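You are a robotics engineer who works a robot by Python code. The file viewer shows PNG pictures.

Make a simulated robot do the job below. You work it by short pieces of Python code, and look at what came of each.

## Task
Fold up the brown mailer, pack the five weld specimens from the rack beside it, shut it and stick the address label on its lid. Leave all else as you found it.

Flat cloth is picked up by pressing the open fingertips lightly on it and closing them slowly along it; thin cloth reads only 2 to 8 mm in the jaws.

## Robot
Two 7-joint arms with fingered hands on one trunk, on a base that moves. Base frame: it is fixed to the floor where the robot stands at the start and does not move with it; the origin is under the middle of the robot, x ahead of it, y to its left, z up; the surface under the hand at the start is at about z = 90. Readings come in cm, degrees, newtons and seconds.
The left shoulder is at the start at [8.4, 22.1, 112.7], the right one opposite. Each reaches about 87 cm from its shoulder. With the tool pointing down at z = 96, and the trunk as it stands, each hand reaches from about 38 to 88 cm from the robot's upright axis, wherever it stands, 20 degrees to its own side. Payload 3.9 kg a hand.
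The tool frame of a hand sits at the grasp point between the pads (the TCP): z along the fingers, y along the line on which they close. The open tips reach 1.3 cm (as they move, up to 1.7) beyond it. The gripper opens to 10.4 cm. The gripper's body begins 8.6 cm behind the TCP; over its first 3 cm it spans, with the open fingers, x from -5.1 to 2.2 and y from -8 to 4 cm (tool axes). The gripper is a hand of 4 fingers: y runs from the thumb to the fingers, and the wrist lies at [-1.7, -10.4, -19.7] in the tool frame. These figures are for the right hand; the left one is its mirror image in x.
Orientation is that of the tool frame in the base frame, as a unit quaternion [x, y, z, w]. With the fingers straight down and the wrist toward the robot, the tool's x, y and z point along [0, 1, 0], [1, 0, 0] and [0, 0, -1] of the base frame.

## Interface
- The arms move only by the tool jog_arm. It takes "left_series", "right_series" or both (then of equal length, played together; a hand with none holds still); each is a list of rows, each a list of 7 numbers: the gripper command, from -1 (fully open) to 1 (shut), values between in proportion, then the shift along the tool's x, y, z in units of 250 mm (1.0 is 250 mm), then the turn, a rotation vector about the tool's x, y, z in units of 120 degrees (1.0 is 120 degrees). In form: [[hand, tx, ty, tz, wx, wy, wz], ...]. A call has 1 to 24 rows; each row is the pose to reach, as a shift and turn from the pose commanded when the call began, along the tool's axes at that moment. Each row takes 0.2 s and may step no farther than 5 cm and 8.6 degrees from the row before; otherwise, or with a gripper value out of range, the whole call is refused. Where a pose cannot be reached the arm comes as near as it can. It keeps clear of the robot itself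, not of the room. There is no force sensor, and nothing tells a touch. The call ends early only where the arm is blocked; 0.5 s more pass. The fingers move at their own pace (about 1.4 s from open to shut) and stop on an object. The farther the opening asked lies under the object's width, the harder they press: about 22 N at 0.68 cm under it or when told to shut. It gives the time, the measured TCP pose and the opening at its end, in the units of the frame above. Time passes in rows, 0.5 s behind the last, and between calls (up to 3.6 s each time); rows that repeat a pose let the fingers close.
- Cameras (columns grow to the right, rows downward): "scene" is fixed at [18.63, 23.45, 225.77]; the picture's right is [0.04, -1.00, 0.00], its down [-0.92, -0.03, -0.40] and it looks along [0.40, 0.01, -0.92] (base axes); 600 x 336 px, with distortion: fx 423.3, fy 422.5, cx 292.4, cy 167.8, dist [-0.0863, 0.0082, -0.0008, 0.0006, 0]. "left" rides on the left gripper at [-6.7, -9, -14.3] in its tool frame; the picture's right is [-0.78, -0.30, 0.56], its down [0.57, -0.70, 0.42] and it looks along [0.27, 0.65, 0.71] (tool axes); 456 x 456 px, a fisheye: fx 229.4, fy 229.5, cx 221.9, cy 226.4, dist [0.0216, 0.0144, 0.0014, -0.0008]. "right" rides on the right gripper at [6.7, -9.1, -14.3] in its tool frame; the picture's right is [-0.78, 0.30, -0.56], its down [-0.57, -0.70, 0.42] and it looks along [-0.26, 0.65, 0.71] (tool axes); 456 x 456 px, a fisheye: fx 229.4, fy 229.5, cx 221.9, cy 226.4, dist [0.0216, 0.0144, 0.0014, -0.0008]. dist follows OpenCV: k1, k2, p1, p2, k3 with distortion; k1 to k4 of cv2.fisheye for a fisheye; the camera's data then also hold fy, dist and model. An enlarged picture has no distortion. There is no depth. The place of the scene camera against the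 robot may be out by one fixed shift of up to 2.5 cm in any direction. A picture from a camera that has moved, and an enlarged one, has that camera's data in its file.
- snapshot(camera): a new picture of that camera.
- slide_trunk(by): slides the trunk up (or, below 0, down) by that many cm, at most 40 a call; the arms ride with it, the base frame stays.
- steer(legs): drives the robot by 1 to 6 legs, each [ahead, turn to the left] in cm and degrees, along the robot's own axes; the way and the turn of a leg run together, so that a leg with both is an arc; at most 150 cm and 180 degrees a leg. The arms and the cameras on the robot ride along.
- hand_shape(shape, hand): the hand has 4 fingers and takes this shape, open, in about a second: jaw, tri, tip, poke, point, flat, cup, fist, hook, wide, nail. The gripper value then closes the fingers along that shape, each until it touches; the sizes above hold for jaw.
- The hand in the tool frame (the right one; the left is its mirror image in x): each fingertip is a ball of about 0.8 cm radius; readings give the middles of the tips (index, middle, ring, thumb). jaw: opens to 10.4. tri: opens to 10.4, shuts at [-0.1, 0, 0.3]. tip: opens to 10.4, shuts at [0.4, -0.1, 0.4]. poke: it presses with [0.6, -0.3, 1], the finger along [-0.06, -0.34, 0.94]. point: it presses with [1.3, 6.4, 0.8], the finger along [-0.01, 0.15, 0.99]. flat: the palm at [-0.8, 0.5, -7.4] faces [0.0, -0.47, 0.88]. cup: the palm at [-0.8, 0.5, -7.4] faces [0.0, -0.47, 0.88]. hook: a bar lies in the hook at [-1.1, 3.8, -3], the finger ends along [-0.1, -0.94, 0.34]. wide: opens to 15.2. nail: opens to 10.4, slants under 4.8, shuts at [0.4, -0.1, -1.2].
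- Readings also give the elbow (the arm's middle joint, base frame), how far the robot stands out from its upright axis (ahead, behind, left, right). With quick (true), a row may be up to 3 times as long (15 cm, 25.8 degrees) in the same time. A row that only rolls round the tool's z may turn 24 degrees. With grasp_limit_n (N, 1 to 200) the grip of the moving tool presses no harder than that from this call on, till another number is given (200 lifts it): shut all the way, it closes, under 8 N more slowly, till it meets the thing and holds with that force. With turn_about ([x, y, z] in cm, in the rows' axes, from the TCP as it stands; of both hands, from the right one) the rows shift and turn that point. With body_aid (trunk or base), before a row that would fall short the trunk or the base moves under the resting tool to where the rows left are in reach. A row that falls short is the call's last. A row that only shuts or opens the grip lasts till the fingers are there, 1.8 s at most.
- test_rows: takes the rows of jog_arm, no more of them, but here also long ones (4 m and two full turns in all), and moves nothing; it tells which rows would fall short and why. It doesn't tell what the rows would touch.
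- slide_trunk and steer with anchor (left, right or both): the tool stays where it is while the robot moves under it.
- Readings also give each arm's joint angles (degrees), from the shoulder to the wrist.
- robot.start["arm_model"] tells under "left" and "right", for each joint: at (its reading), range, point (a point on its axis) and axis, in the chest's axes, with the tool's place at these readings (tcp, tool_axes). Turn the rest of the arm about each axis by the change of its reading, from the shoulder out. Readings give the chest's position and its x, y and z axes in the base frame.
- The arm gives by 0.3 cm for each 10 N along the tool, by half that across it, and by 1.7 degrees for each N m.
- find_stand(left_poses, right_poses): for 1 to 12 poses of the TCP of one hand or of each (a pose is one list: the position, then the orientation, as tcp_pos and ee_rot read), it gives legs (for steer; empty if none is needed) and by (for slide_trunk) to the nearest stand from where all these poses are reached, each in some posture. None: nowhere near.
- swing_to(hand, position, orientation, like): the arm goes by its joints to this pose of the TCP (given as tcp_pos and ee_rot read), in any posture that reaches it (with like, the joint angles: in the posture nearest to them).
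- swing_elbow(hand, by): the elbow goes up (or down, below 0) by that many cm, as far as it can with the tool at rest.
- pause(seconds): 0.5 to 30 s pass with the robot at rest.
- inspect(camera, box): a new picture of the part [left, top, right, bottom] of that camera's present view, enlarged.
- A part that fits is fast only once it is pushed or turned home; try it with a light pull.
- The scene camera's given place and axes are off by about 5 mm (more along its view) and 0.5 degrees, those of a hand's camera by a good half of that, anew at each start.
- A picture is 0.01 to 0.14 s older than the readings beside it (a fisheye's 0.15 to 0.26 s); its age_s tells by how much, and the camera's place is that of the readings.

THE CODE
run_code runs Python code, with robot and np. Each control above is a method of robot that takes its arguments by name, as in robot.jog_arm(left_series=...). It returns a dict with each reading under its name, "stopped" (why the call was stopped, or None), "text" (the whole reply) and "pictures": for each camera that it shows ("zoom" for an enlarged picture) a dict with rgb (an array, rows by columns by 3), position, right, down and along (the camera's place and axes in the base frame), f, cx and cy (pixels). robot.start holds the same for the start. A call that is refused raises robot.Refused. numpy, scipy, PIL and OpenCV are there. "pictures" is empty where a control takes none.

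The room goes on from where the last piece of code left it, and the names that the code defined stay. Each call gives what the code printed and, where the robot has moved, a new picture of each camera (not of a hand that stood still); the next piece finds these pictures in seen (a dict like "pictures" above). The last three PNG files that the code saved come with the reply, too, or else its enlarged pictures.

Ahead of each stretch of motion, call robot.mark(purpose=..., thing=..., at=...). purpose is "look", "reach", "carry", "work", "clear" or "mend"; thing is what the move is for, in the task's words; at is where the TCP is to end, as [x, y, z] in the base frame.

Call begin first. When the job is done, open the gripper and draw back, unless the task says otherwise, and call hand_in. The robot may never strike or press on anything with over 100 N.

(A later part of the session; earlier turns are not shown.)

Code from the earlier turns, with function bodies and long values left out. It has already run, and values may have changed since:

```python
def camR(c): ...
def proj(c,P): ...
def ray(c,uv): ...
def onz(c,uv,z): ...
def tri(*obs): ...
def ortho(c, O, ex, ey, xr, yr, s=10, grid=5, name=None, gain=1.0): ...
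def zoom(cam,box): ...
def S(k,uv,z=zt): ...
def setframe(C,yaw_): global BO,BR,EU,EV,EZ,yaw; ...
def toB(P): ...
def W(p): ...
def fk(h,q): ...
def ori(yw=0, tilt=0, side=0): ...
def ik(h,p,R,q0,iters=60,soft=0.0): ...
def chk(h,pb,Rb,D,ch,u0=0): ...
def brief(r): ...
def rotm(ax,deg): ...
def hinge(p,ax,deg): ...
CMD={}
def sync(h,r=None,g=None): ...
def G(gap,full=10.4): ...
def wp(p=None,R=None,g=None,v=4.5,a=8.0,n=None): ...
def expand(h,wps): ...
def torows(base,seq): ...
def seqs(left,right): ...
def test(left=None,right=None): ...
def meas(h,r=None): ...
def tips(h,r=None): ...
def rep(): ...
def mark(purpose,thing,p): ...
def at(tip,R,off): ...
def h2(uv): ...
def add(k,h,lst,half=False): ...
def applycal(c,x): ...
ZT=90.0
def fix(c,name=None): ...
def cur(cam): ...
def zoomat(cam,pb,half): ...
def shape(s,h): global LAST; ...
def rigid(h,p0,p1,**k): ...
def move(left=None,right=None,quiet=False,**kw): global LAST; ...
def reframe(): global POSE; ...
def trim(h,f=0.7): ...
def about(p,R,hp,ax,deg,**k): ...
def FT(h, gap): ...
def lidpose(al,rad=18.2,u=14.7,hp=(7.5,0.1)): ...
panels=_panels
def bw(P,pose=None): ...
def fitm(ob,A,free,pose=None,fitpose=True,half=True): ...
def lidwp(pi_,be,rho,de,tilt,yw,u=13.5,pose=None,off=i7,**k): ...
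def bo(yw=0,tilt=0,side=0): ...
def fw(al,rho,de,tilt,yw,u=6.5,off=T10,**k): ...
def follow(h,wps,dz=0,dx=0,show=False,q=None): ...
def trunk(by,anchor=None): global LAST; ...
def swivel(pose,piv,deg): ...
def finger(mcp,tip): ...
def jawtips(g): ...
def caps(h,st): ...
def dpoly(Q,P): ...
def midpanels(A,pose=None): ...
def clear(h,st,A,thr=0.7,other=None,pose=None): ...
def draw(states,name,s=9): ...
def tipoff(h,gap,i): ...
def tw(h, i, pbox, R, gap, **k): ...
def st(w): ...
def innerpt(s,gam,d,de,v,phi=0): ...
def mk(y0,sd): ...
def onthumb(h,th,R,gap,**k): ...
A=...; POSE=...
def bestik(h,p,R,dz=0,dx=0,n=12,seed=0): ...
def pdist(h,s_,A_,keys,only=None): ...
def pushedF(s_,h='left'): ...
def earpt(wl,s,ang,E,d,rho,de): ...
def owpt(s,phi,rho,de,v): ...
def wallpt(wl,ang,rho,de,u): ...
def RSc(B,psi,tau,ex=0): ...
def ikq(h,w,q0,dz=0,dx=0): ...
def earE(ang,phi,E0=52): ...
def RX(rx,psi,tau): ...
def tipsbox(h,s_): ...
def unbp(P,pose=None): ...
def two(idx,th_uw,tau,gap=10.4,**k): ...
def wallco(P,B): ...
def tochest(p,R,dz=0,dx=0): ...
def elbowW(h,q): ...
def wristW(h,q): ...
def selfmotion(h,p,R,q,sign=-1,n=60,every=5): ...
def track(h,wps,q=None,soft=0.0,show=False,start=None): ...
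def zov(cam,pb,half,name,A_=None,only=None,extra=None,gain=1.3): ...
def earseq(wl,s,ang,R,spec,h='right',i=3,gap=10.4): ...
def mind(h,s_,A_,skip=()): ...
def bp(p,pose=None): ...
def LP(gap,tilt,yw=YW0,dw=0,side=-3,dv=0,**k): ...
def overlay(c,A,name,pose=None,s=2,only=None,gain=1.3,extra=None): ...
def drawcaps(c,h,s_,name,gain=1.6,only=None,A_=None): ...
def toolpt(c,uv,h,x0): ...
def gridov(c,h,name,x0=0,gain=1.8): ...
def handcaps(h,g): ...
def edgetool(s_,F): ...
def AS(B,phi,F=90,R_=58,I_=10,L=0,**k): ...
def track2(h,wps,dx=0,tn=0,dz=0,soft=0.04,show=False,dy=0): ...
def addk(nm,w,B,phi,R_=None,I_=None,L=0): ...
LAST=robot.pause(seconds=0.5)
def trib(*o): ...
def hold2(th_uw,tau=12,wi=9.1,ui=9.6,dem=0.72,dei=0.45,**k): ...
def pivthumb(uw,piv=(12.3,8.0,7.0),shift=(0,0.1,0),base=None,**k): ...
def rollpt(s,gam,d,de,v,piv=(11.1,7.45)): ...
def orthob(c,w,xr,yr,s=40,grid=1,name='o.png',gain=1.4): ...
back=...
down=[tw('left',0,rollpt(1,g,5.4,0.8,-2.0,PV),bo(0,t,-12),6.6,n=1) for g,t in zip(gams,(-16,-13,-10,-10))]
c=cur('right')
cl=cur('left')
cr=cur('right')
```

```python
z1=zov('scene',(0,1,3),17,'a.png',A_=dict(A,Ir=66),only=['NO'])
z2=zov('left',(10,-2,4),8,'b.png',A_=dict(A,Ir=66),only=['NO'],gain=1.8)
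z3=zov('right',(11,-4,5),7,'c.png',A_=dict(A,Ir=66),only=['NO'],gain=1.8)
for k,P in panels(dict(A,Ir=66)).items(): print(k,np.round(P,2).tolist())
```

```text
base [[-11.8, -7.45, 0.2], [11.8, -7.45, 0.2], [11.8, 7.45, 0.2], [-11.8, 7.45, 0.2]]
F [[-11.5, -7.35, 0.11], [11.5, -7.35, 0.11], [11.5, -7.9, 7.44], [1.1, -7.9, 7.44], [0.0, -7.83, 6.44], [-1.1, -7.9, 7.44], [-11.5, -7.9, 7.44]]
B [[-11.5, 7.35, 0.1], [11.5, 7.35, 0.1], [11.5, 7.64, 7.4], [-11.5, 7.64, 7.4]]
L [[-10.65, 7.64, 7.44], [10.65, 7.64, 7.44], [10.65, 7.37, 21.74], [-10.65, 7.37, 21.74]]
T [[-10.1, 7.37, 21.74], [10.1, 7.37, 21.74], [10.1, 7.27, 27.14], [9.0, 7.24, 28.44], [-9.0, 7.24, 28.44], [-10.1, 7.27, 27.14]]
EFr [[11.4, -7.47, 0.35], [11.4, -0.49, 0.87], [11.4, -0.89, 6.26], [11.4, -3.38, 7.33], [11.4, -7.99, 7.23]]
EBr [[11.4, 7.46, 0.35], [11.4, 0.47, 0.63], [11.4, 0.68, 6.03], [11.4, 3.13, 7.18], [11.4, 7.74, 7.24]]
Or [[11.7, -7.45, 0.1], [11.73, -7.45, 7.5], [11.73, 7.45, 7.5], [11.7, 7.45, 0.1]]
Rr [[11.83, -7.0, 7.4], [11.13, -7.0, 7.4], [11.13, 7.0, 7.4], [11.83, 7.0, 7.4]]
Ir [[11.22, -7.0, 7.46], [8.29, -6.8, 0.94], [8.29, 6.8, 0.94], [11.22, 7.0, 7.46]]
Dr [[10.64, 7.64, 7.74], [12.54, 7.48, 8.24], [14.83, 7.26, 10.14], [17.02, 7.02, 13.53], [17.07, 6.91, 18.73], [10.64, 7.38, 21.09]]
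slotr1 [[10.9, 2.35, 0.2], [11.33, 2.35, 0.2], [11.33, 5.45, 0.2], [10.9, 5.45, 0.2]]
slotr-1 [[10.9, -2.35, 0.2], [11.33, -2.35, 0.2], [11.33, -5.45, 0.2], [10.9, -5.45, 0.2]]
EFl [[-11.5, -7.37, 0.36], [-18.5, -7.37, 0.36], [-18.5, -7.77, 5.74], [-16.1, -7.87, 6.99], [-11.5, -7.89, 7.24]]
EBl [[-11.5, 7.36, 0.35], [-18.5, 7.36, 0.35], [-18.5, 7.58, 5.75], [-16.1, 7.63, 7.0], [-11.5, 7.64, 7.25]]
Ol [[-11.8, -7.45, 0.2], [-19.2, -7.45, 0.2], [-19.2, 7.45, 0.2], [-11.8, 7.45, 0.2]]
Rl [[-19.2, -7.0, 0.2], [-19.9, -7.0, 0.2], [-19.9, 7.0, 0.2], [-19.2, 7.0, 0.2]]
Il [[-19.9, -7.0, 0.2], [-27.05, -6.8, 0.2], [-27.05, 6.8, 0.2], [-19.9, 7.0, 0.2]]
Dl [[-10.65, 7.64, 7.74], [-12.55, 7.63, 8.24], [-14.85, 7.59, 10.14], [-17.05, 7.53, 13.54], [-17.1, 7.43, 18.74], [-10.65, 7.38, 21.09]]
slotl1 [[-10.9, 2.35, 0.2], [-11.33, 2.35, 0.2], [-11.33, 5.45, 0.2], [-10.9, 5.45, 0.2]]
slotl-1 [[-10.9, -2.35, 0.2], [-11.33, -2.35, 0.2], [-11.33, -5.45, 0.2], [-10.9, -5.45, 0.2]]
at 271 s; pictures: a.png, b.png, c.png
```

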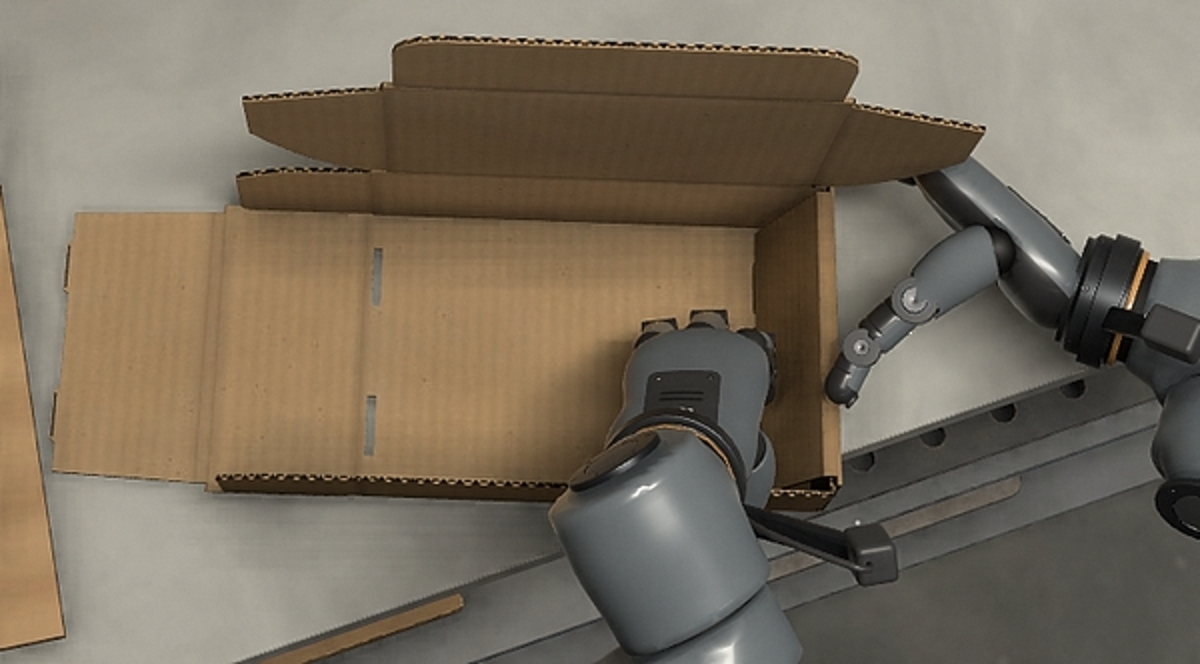

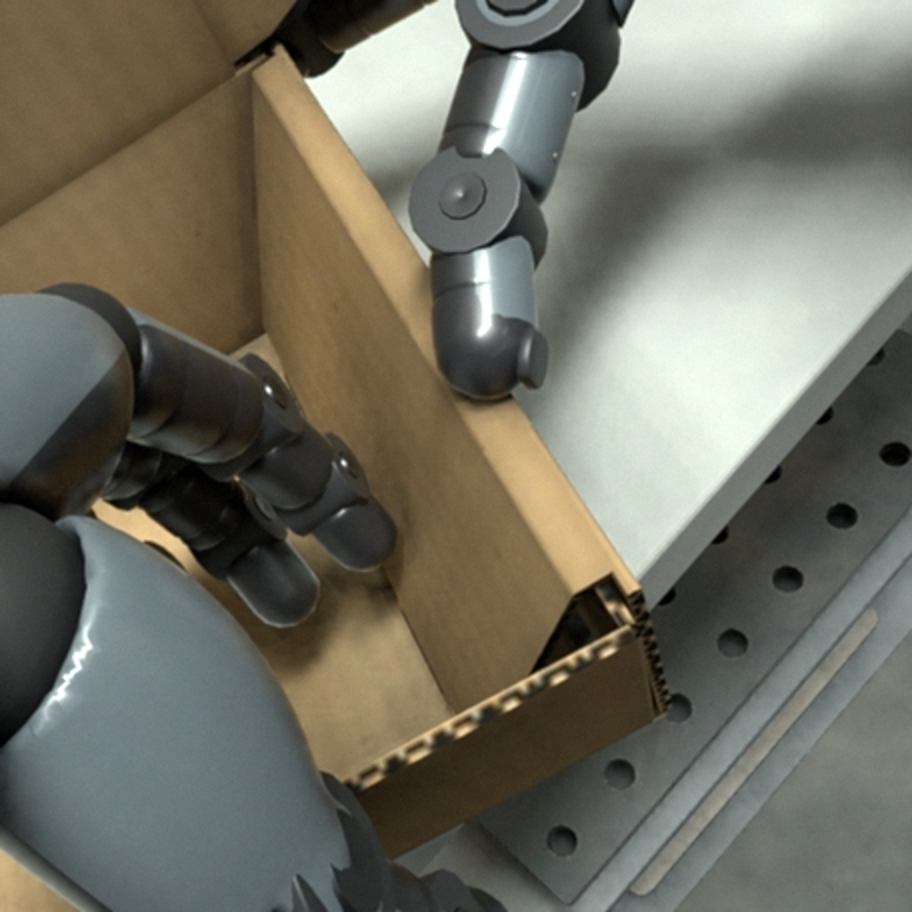

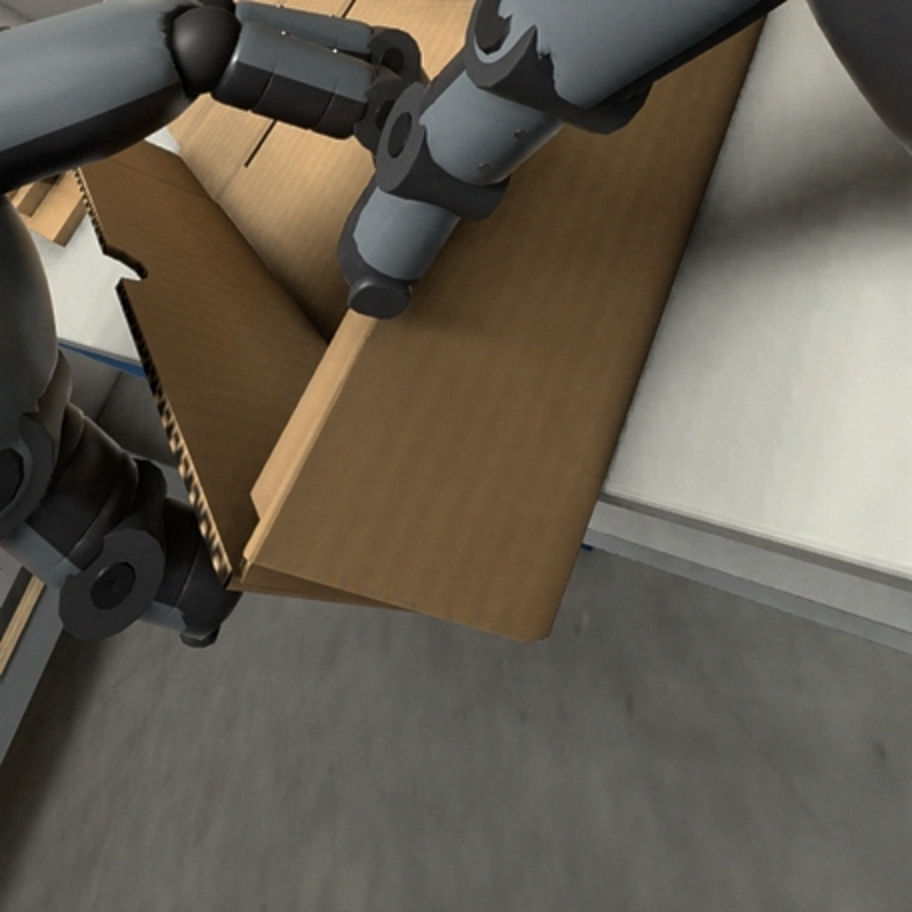

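```python
ob=[(z1,'slotl1',None,(376,277)),(z1,'slotl-1',None,(370,426)),(z1,'Il',1,(52,469)),(z1,'Il',2,(76,213)),(z1,'Ol',2,(226,207)),(z1,'Ol',1,(206,490)),
    (z1,'Or',2,(833,187)),(z1,'Or',1,(837,483)),(z3,'Or',0,(549,638)),(z3,'Or',1,(247,566)),(z2,'Or',1,(641,592)),(z2,'F',2,(637,628)),(z2,'F',1,(664,716)),(z1,'EFl',2,(217,480)),(z1,'EBl',2,(237,178)),(z1,'Ir',2,(756,229)),(z2,'Ir',2,(266,332))]
ps,A2=fitm(ob,dict(A,Ir=66),['F','B','Or','Ir'])
print(np.round(unbp(tips('left'),ps),2).tolist(), np.round(unbp(tips('right'),ps),2).tolist())
```

```text
pose [ -1.54   4.6  -20.91] {'F': 85.5, 'B': 90.3, 'Or': 90.4, 'Ir': 66.5} res [0.11 0.07 0.2  0.12 0.11 0.12 0.04 0.19 0.09 0.3  0.22 0.12 0.27 0.23 0.16 0.3  0.34]
[[8.26, -1.95, 3.15], [6.18, -1.86, 2.74], [4.01, -1.8, 2.67], [6.96, -9.98, 4.47]] [[7.26, 8.04, 9.12], [7.49, 9.11, 7.05], [8.41, 9.4, 4.74], [11.56, -2.98, 8.14]]
at 271 s; pictures: none, as the robot has not moved
```

```python
POSE[:]=ps; A.update(F=85.5,B=89.5,Or=90.3,Ir=66.5)
r=robot.snapshot(camera='left'); print([k for k in r.keys()])
if 'left_tcp_pos' in r: print(meas('left',r)[0]-CMD['left'][0])
print(clear('left',CMD['left'],A,0.6))
print(np.round(tipsbox('left',CMD['left']),2).tolist())
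for gap in (5.6,5.3,5.1,4.8):
    s_=st(tw('left',0,(8.3,-2,3.2),bo(0,-10,-12),gap)); print(gap,pushedF(s_),np.round(tipsbox('left',s_)[3],2))
seq=[((8.35,3.2),-12,66.5),((8.85,3.05),-13,73),((9.4,3.1),-15,79),((9.9,3.2),-17,85),((10.3,3.35),-19,90),((10.55,3.4),-20,90)]
for (u,w),sd,gm in seq:
    s_=st(tw('left',0,(u,-2,w),bo(0,-10,sd),5.1)); print(u,w,pushedF(s_),clear('left',s_,dict(A,Ir=gm,F=89),0.5,other=CMD['right']))
```

```text
['stopped', 'text', 'taken', 'pictures']
idxT/Ir:-0.2 idxM/Ir:0.5
[[8.31, -1.93, 2.89], [6.26, -1.95, 2.44], [4.02, -1.89, 2.38], [7.05, -9.91, 4.24]]
5.6 86.0 [ 7.07 -9.01  4.36]
5.3 87.5 [ 7.1  -8.71  4.31]
5.1 89.0 [ 7.11 -8.52  4.28]
4.8 92.5 [ 7.14 -8.23  4.22]
8.35 3.2 89.0 idxT/Ir:-0.1 thT/F:0.1 thM/F:0.1 thI/F:0.2
8.85 3.05 89.0 idxT/Ir:-0.1 thM/F:0.0 thT/F:0.1 thI/F:0.2 idxM/Ir:0.4
9.4 3.1 89.0 idxT/Ir:-0.1 thM/F:0.0 thT/F:0.1 thI/F:0.2 idxM/Ir:0.3 idxP/o_thT:1.5
9.9 3.2 89.0 idxT/Ir:-0.1 thM/F:0.0 thT/F:0.1 thI/F:0.2 idxM/Ir:0.2 idxP/o_thT:1.2 idxM/o_thT:1.4
10.3 3.35 89.0 idxT/Ir:-0.1 thM/F:0.0 thT/F:0.1 idxM/Ir:0.2 thI/F:0.2 idxT/EFr:0.3 idxP/o_thT:1.0 idxM/o_thT:1.1
10.55 3.4 89.0 idxT/Ir:-0.4 idxM/Ir:-0.1 thM/F:0.0 idxT/EFr:0.0 thT/F:0.1 thI/F:0.2 idxT/Or:0.3 idxM/EFr:0.4 idxP/o_thT:0.9
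at 271 s; pictures: none, as the robot has not moved
```

```python
P1=[tw('left',0,(8.3,-2,3.15),bo(0,-10,-12),5.85),tw('left',0,(8.35,-2,3.2),bo(0,-10,-12),5.1),wp(n=1)]
P1+=[tw('left',0,(u,-2,w),bo(0,-10,sd),5.1,v=0.35) for (u,w),sd,gm in seq[1:3]]
mark('work','mailer right inner wall',tw('left',0,(10.55,-2,3.4),bo(0,-10,-20),5.1)['p'])
move(left=P1)
print(np.round(unbp(tips('left')),2).tolist(), np.round(unbp(tips('right')),2).tolist())
z1=zov('scene',(0,1,3),17,'a.png',A_=dict(A,Ir=79),only=['base','Ir','Il','F'])
z2=zov('left',(10,-2,4),8,'b.png',A_=dict(A,Ir=79),only=['NO'],gain=1.8)
```

```text
t 272.5
 left p[ 3.63 -2.96  3.91] err[-0.72  0.31  0.09] rot[0.66 0.43 0.87] gap 3.86 q[41, 18, -72, 109, 27, -72, 64]
    tool tips [[-0.93, 2.16, 0.37], [1.05, 2.83, 0.42], [3.08, 2.28, -0.01], [0.13, -2.88, 0.26]]
    box tips [[5.36, -1.39, 3.44], [3.82, -0.13, 2.8], [1.69, 0.15, 2.79], [2.47, -5.6, 4.09]]
 right p[8.44 4.61 8.22] err[-0.15  0.05  0.38] rot[-1.69  0.28  0.89] gap 10.09 q[33, 91, -90, 122, 80, 42, 65]
    tool tips [[1.18, 5.75, 0.29], [-1.07, 5.9, 0.43], [-3.55, 5.91, -0.04], [-0.11, -6.94, -0.52]]
    box tips [[8.35, 10.38, 9.34], [8.69, 10.52, 7.12], [9.67, 10.46, 4.79], [8.44, -2.35, 8.18]]
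[[8.51, -3.1, 3.41], [6.64, -2.48, 2.77], [4.57, -2.97, 2.77], [7.33, -8.03, 4.06]] [[7.12, 8.86, 9.27], [7.39, 9.11, 7.06], [8.31, 9.41, 4.75], [11.71, -2.9, 8.12]]
at 272 s; pictures: scene, left, a.png, b.png
```

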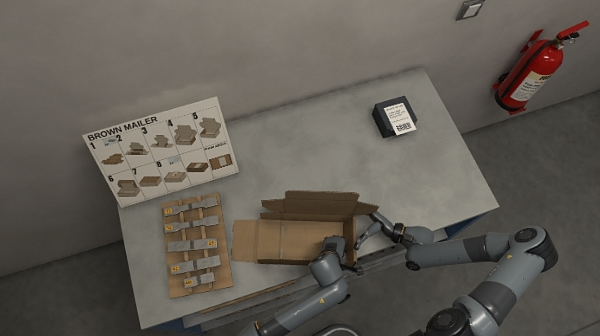

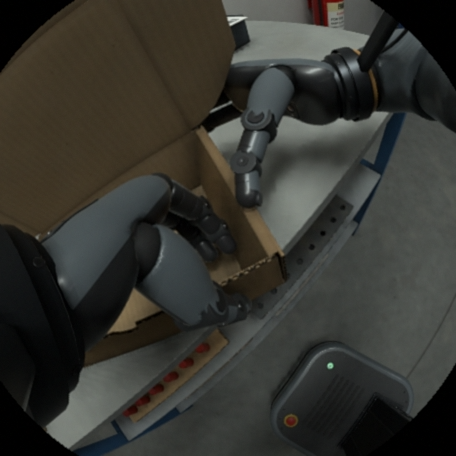

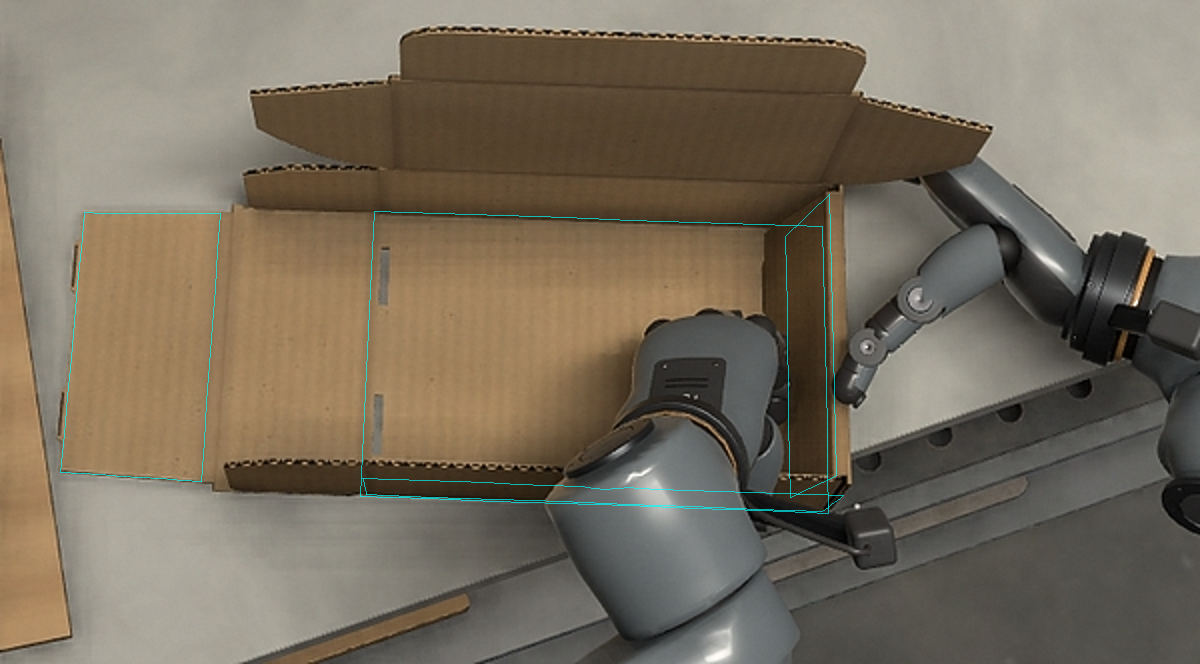

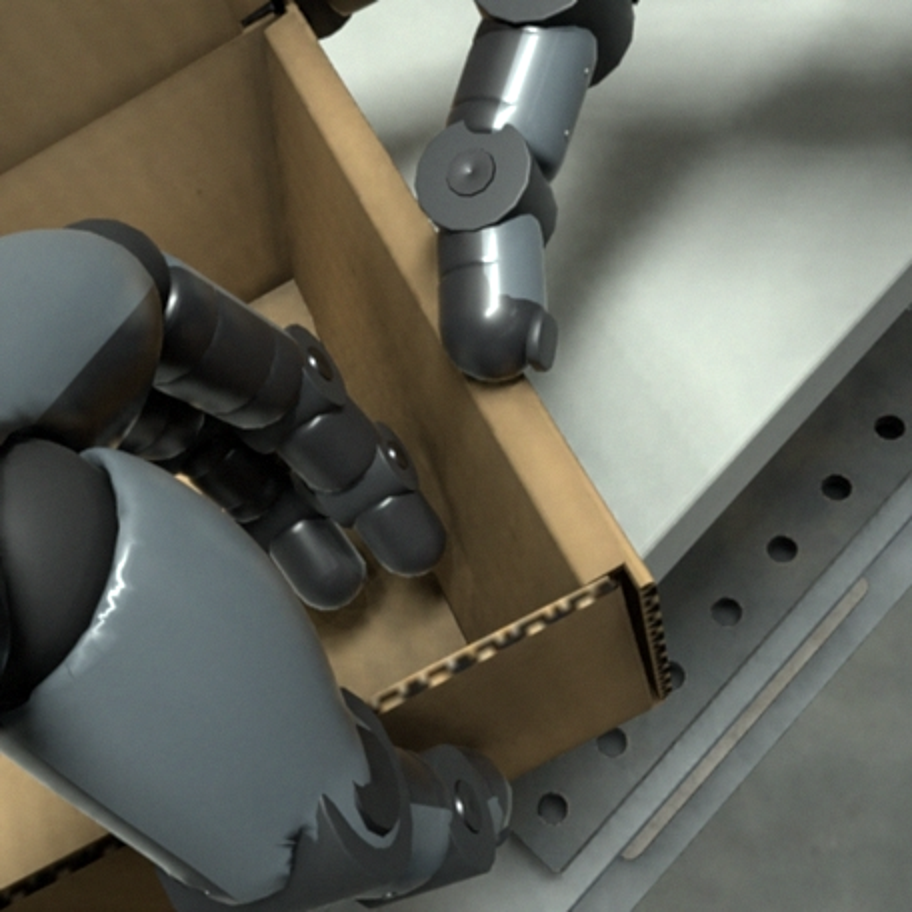

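```python
za=zov('scene',(9.5,4.5,2),6,'a.png',A_=None,only=['NO'],gain=1.7)
zb=zov('left',(9.5,4.5,2),5,'b.png',A_=None,only=['NO'],gain=2.4)
zc=zov('left',(10,-4.5,3.5),5,'c.png',A_=None,only=['NO'],gain=2.4)
print(LAST['text'])
```

```text
clock: 272.5
left_tcp_pos: [45.14, 7.07, 93.91]
left_ee_rot: [0.701, 0.697, -0.146, 0.031]
left_finger_gap: 3.86
left_shape: jaw
left_fingertips: [[-0.93, 2.16, 0.37], [1.05, 2.83, 0.42], [3.08, 2.28, -0.01], [0.13, -2.88, 0.26]]
left_joint angles: [41.4, 17.8, -72.0, 108.6, 27.4, -72.5, 64.0]
left_elbow: [13.65, 37.97, 109.51]
right_tcp_pos: [53.93, 5.3, 98.22]
right_ee_rot: [0.463, 0.625, 0.377, -0.503]
right_finger_gap: 10.09
right_shape: jaw
right_fingertips: [[1.18, 5.75, 0.29], [-1.07, 5.9, 0.43], [-3.55, 5.91, -0.04], [-0.11, -6.94, -0.52]]
right_joint angles: [33.1, 91.0, -90.2, 121.6, 79.5, 42.5, 65.3]
right_elbow: [40.65, -34.91, 129.38]
left joints allow a turn about the tool's z of: [150.0, -120.0]
trunk travel left (down, up): [-75.2, 18.8]
robot x, y, heading: [2.68, 1.84, 30.9]
stands out: [53.2, 24.1, 31.8, 57.7]
chest position: [2.61, 1.61, 129.98]
chest axes: [[0.8579, 0.5138, 0.0009], [-0.5138, 0.8579, -0.0016], [-0.0016, 0.0009, 1.0]]
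at 272 s; pictures: a.png, b.png, c.png
```

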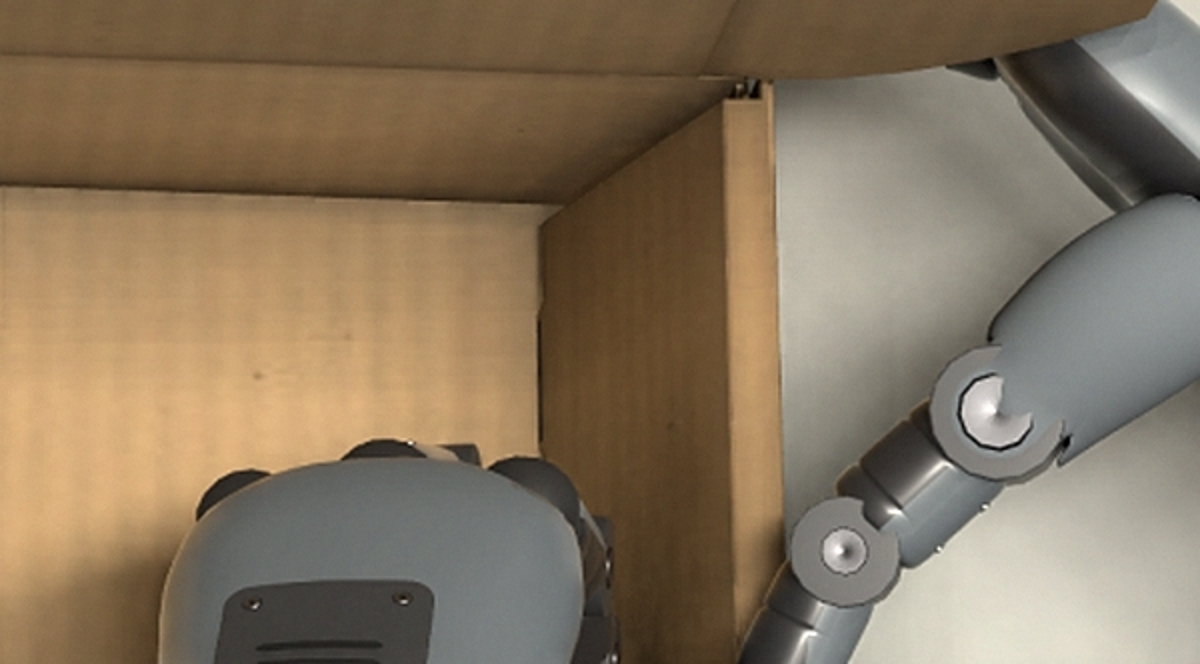

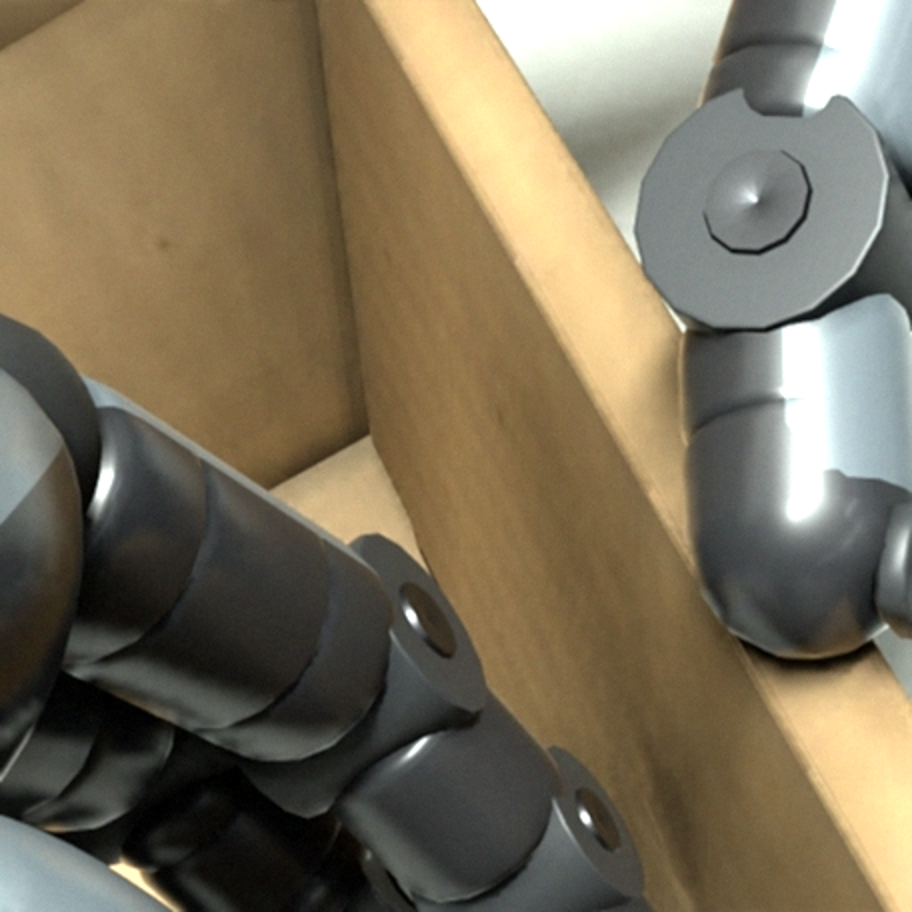

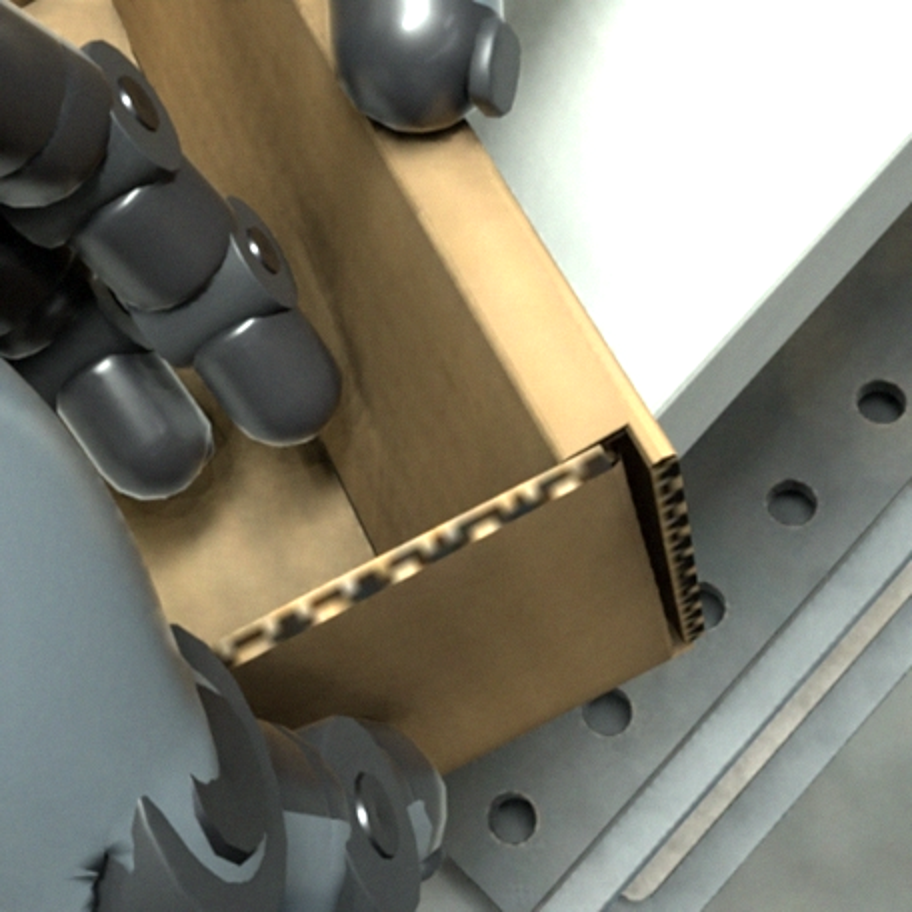

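```python
ob=[(z1,'slotl1',None,(384,276)),(z1,'slotl-1',None,(377,425)),(z1,'Il',1,(60,469)),(z1,'Il',2,(83,212)),(z1,'Ol',2,(233,206)),(z1,'Ol',1,(213,489)),
    (za,'Or',2,(770,84)),(z1,'Or',1,(847,484)),(zc,'Or',1,(667,460)),(zc,'F',2,(612,455)),(zc,'Or',0,(695,645)),(z1,'EFl',2,(224,468)),(z1,'EBl',2,(244,175)),(za,'Ir',2,(541,224)),(zb,'Ir',2,(369,433))]
ps,A2=fitm(ob,dict(A,Ir=66),['F','B','Or','Ir'])
POSE[:]=ps
print('corner',trib((za,(541,224)),(zb,(369,433))))
print('tab',trib((za,(540,303)),(zb,(413,530))))
print('bridge inner back',trib((za,(723,99)),(z2,(266,32))))
print('bridge outer back',trib((za,(764,98)),(z2,(288,12))))
print('outer top back',trib((za,(772,81)),(z2,(291,3))))
print('bridge outer front',trib((z1,(838,476)),(zc,(628,425))))
print('outer top front',trib((z1,(850,484)),(zc,(676,457))))
def onw(c,uv,w): return np.round(unbp(toB(onz(c,h2(uv),ZT+w))-[0,0,ZT]),2)
for w in (0.2,0.5,0.8): print(w,onw(zc,(322,437),w),onw(zc,(375,553),w),onw(za,(538,320),w),onw(za,(541,440),w),onw(za,(541,224),w),onw(zb,(369,433),w))
print(np.round(unbp(tips('left')),2).tolist(), np.round(unbp(tips('right')),2).tolist())
```

```text
pose [ -1.53   4.68 -20.88] {'F': 90.9, 'B': 89.4, 'Or': 89.6, 'Ir': 69.3} res [0.01 0.02 0.11 0.07 0.07 0.07 0.12 0.07 0.06 0.18 0.1  0.25 0.2  0.12 0.04]
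corner (array([8.67, 6.64, 1.  ]), [0.05, 0.05])
tab (array([8.64, 5.26, 0.64]), [0.01, 0.01])
bridge inner back (array([11.01,  7.04,  7.62]), [0.0, 0.0])
bridge outer back (array([11.65,  7.03,  7.78]), [0.04, 0.04])
outer top back (array([11.81,  7.37,  7.69]), [0.04, 0.04])
bridge outer front (array([11.43, -7.05,  7.59]), [0.18, 0.18])
outer top front (array([11.78, -7.51,  7.84]), [0.0, 0.0])
0.2 [ 8.6  -2.52  0.2 ] [ 8.55 -4.4   0.2 ] [8.64 5.07 0.2 ] [8.67 2.86 0.2 ] [8.72 6.85 0.2 ] [8.65 7.4  0.2 ]
0.5 [ 8.62 -2.65  0.5 ] [ 8.58 -4.5   0.5 ] [8.61 4.98 0.5 ] [8.63 2.78 0.5 ] [8.68 6.77 0.5 ] [8.67 7.12 0.5 ]
0.8 [ 8.64 -2.78  0.79] [ 8.6  -4.61  0.79] [8.57 4.9  0.79] [8.6  2.71 0.79] [8.65 6.68 0.79] [8.7  6.85 0.79]
[[8.53, -3.18, 3.41], [6.66, -2.56, 2.77], [4.59, -3.05, 2.77], [7.34, -8.11, 4.06]] [[7.14, 8.78, 9.27], [7.41, 9.03, 7.06], [8.34, 9.33, 4.75], [11.73, -2.98, 8.12]]
at 272 s; pictures: none, as the robot has not moved
```

```python
LAST=robot.pause(seconds=0.5); rep()
print(np.round(unbp(tips('left')),2).tolist(), np.round(unbp(tips('right')),2).tolist())
print(clear('left',[*meas('left'),G(LAST['left_finger_gap'])],dict(A,Ir=70,F=91),0.6,other=CMD['right']))
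z1=zov('scene',(5,-3,8),24,'a.png',A_=None,only=['NO'])
zr=zov('right',(8,-5,8),12,'b.png',A_=None,only=['NO'],gain=1.7)
zl=zov('left',(10,-4,4),7,'c.png',A_=None,only=['NO'],gain=2.0)
```

```text
t 273.0
 left p[ 3.68 -2.97  3.9 ] err[-0.67  0.3   0.08] rot[0.66 0.43 0.87] gap 3.9 q[41, 18, -72, 109, 27, -72, 64]
    tool tips [[-0.93, 2.16, 0.37], [1.11, 2.87, 0.41], [3.08, 2.28, -0.01], [-0.09, -3.0, 0.24]]
    box tips [[5.41, -1.4, 3.43], [3.83, -0.08, 2.77], [1.74, 0.14, 2.78], [2.67, -5.79, 4.17]]
 right p[8.47 4.61 8.22] err[-0.12  0.05  0.38] rot[-1.69  0.28  0.89] gap 10.21 q[33, 91, -90, 122, 80, 42, 65]
    tool tips [[1.18, 5.75, 0.29], [-1.07, 5.9, 0.43], [-3.55, 5.91, -0.04], [-0.11, -6.94, -0.52]]
    box tips [[8.38, 10.38, 9.34], [8.72, 10.51, 7.12], [9.7, 10.46, 4.79], [8.48, -2.35, 8.18]]
[[8.58, -3.17, 3.4], [6.65, -2.51, 2.75], [4.64, -3.04, 2.76], [7.6, -8.21, 4.14]] [[7.17, 8.79, 9.27], [7.44, 9.04, 7.06], [8.37, 9.34, 4.75], [11.76, -2.97, 8.12]]
thT/F:-0.3 idxT/Ir:0.0 thM/F:0.0 thI/F:0.1 idxM/Ir:0.6
at 273 s; pictures: scene, a.png, b.png, c.png
```

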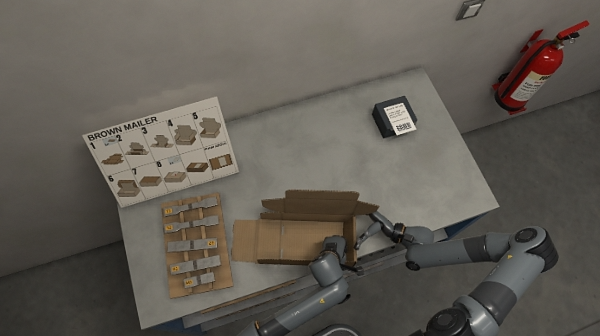

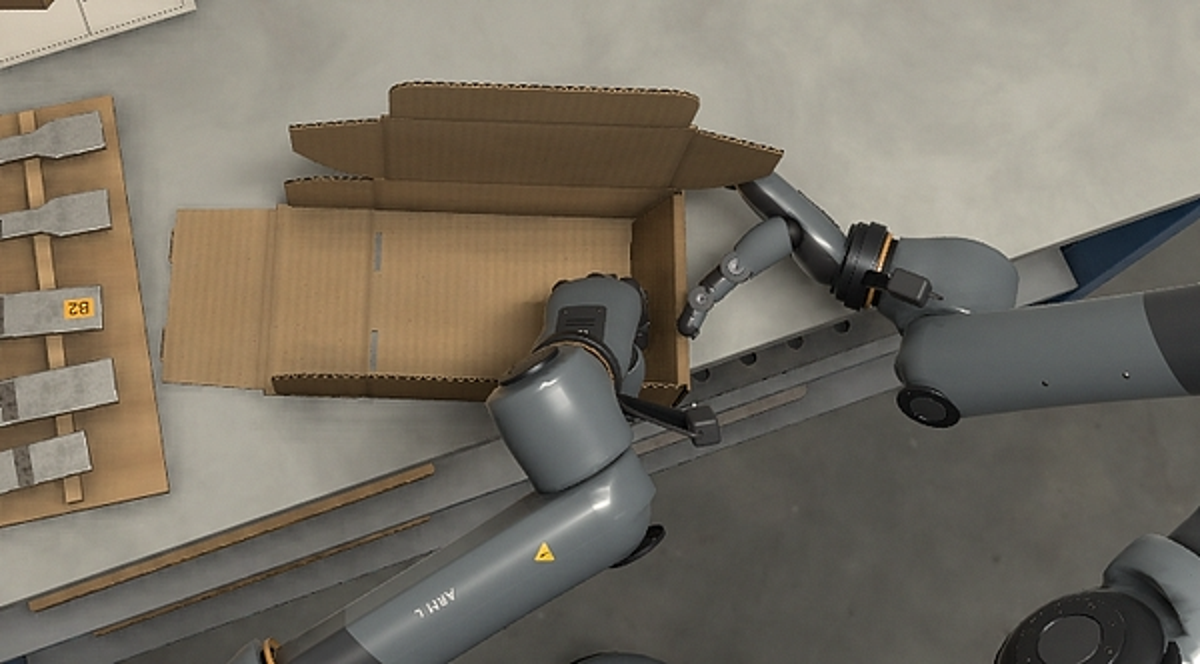

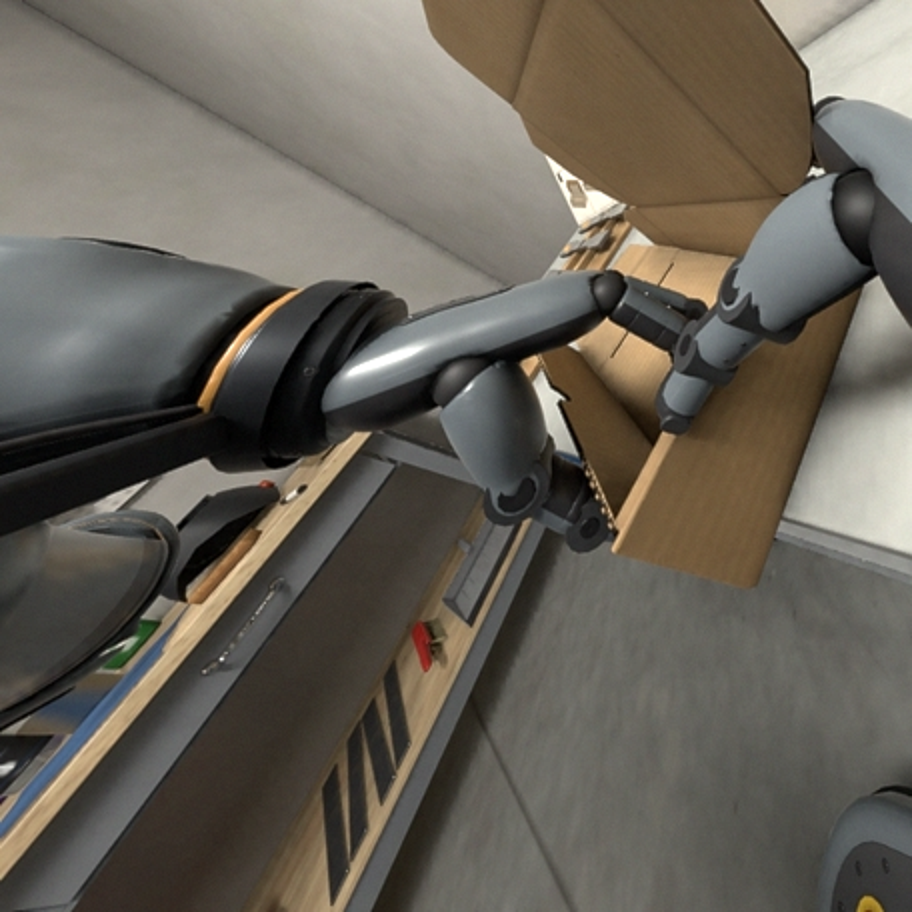

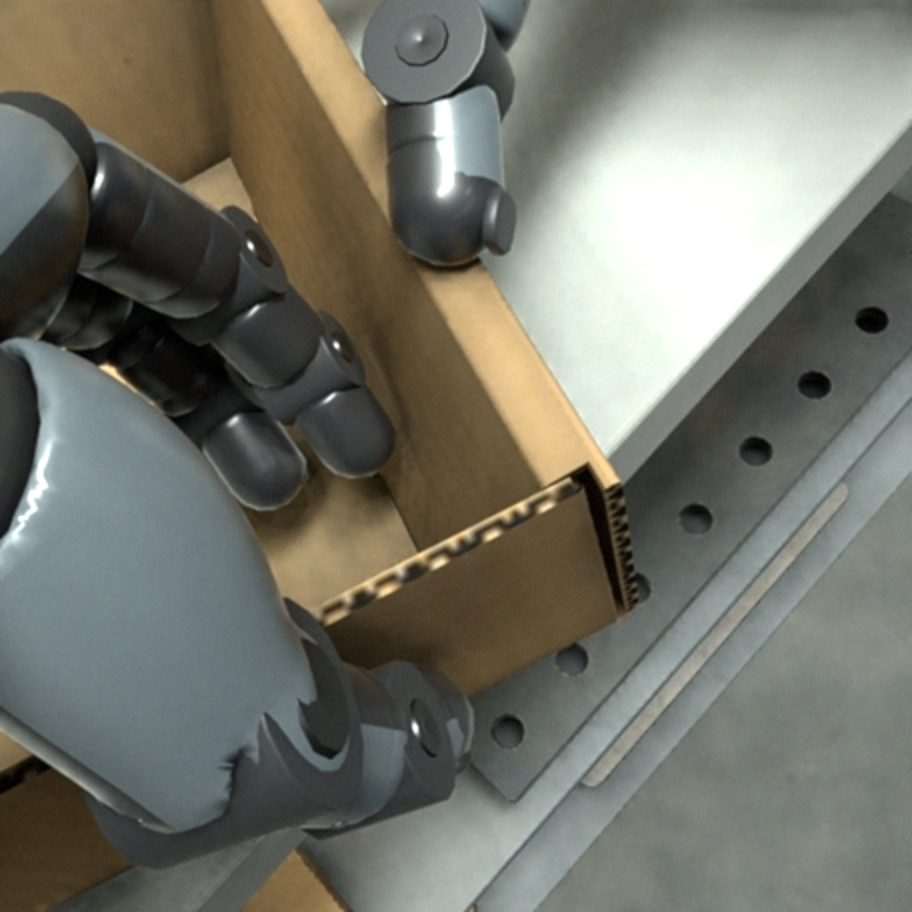

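```python
def plane2(c,a,b):
    n=np.cross(ray(c,h2(a)),ray(c,h2(b))); return n/np.linalg.norm(n),np.array(c['position'])
def ray_plane(c,uv,pl):
    d=ray(c,h2(uv)); p=np.array(c['position']); t=((pl[1]-p)@pl[0])/(d@pl[0]); return np.round(unbp(toB(p+t*d)-[0,0,ZT]),2)
pl=plane2(za,(0,186),(555,204))
print('crease',ray_plane(zb,(272,487),pl),ray_plane(zb,(368,437),pl))
print('speck',trib((za,(521,130)),(zb,(163,244))))
print('cams',unbp(toB(zb['position'])-[0,0,ZT]),unbp(toB(zr['position'])-[0,0,ZT]),unbp(toB(za['position'])-[0,0,ZT]))
z3b=zov('right',(11,-4,5),7,'a.png',A_=None,only=['NO'],gain=1.8)
z3c=zov('right',(11.4,-6.5,7.4),2.2,'b.png',A_=None,only=['NO'],gain=1.8)
z3d=zov('left',(11.3,-6.8,7.4),2.2,'c.png',A_=None,only=['NO'],gain=1.8)
```

```text
crease [7.25 7.16 0.46] [8.63 7.18 0.37]
speck (array([7.86, 7.27, 4.6 ]), [0.01, 0.01])
cams [ 10.22 -11.5   20.69] [23.78 -1.59 17.54] [ -7.18 -32.26 135.21]
at 273 s; pictures: a.png, b.png, c.png
```

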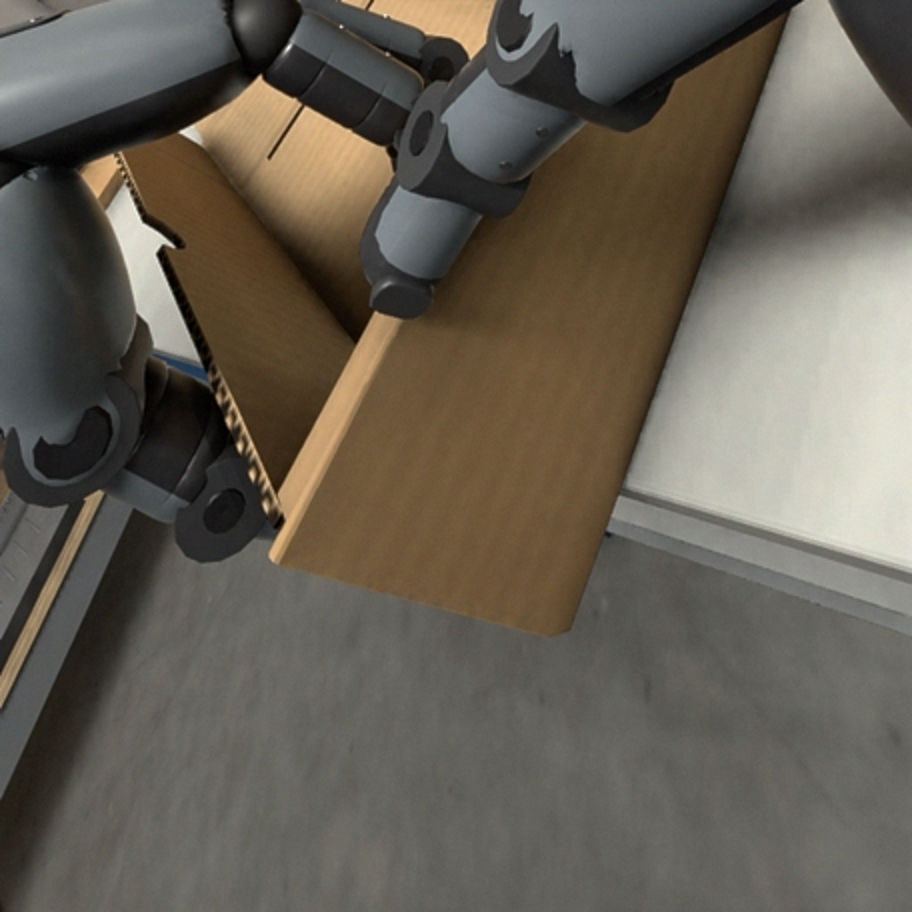

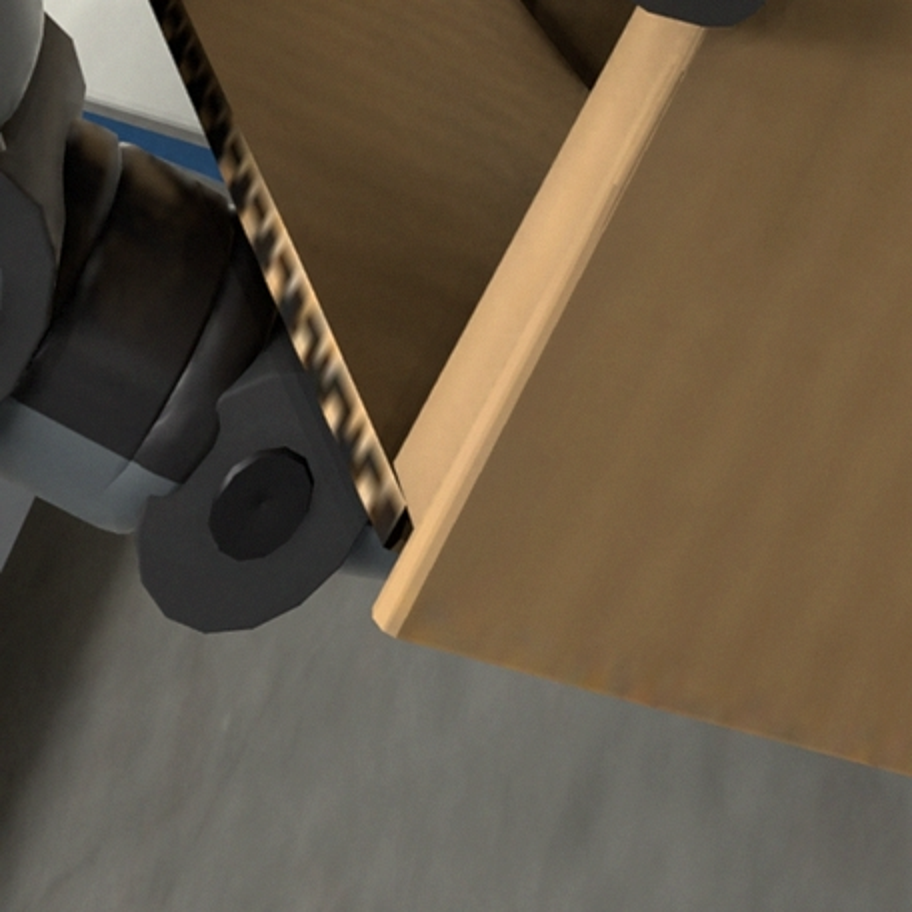

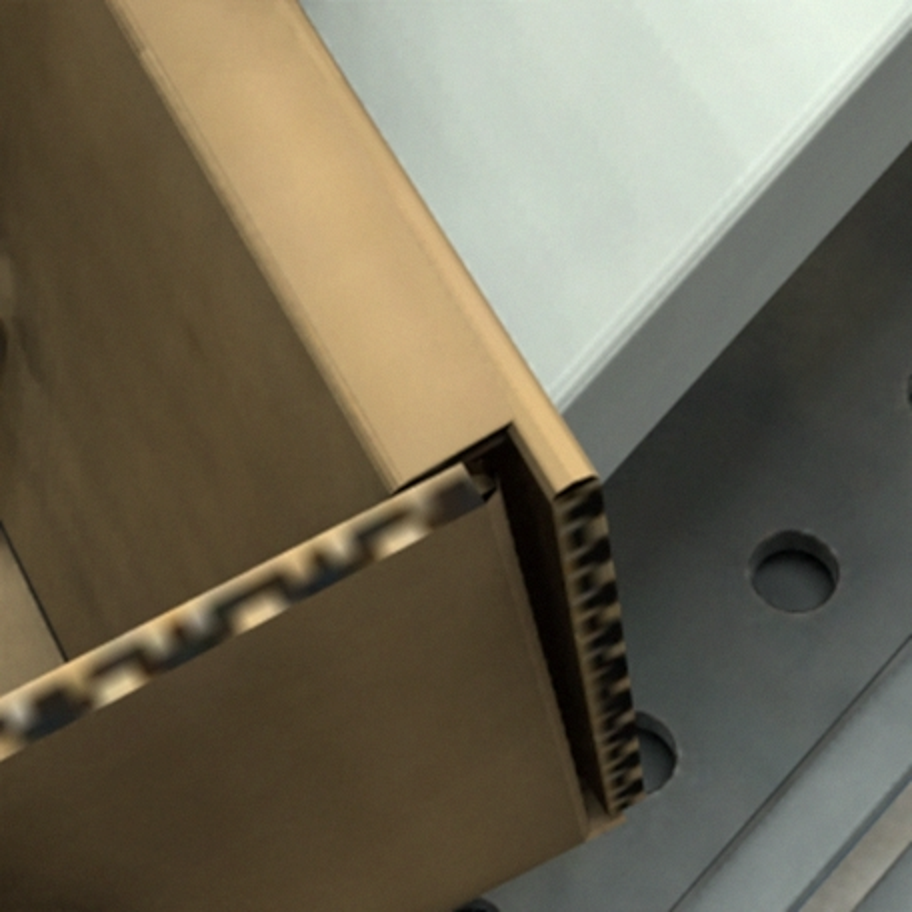

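```python
print('ball',onw(zl,(439,215),8.35),'bridge in',onw(zl,(415,262),7.65),'out',onw(zl,(480,262),7.75))
print('bridge end in',onw(z3d,(395,491),7.65),'out',onw(z3d,(512,423),7.75),'wall out',onw(z3d,(598,478),7.7),'F corner',onw(z3d,(490,492),7.6))
print('scene ball',onw(z1,(688,324),8.35))
print('CMD',np.round(tipsbox('right',CMD['right']),2).tolist())
print('meas nominal',np.round(tipsbox('right',[*meas('right'),-1.]),2).tolist())
print('axes',np.round(rotm([0,0,1],-POSE[2])@meas('right')[1],2).T)
print(unbp(CMD['left'][0]),unbp(meas('left')[0]))
```

```text
ball [11.62 -2.97  8.28] bridge in [11.03 -3.03  7.59] out [11.83 -3.62  7.69]
bridge end in [11.01 -7.01  7.59] out [11.65 -7.01  7.69] wall out [11.87 -7.43  7.64] F corner [11.41 -7.22  7.54]
scene ball [11.8  -2.82  8.28]
CMD [[7.21, 8.99, 9.07], [7.64, 9.19, 6.84], [8.5, 9.51, 4.6], [10.93, -2.28, 7.55]]
meas nominal [[6.99, 8.99, 9.27], [7.43, 9.14, 7.03], [8.29, 9.41, 4.79], [10.9, -2.26, 8.1]]
axes [[-0.2  -0.06  0.98]
 [-0.28  0.96  0.01]
 [-0.94 -0.28 -0.21]]
[ 8.26 -5.28  3.79] [ 7.54 -5.24  3.87]
at 273 s; pictures: none, as the robot has not moved
```

```python
ze=zov('left',(9,-2.8,3.2),2.8,'a.png',A_=None,only=['NO'],gain=2.6,extra=W(tips('left')+[0,0,ZT]))
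zf=zov('left',(8,-7.8,5.5),4.5,'b.png',A_=None,only=['NO'],gain=2.6,extra=W(tips('left')+[0,0,ZT]))
print('index ball',onw(zl,(350,432),3.6), 'tab line',onw(zl,(380,475),0.65),onw(zl,(416,552),0.65))
```

```text
index ball [ 8.7  -3.    3.57] tab line [ 8.61 -2.75  0.64] [ 8.58 -4.57  0.64]
at 273 s; pictures: a.png, b.png
```

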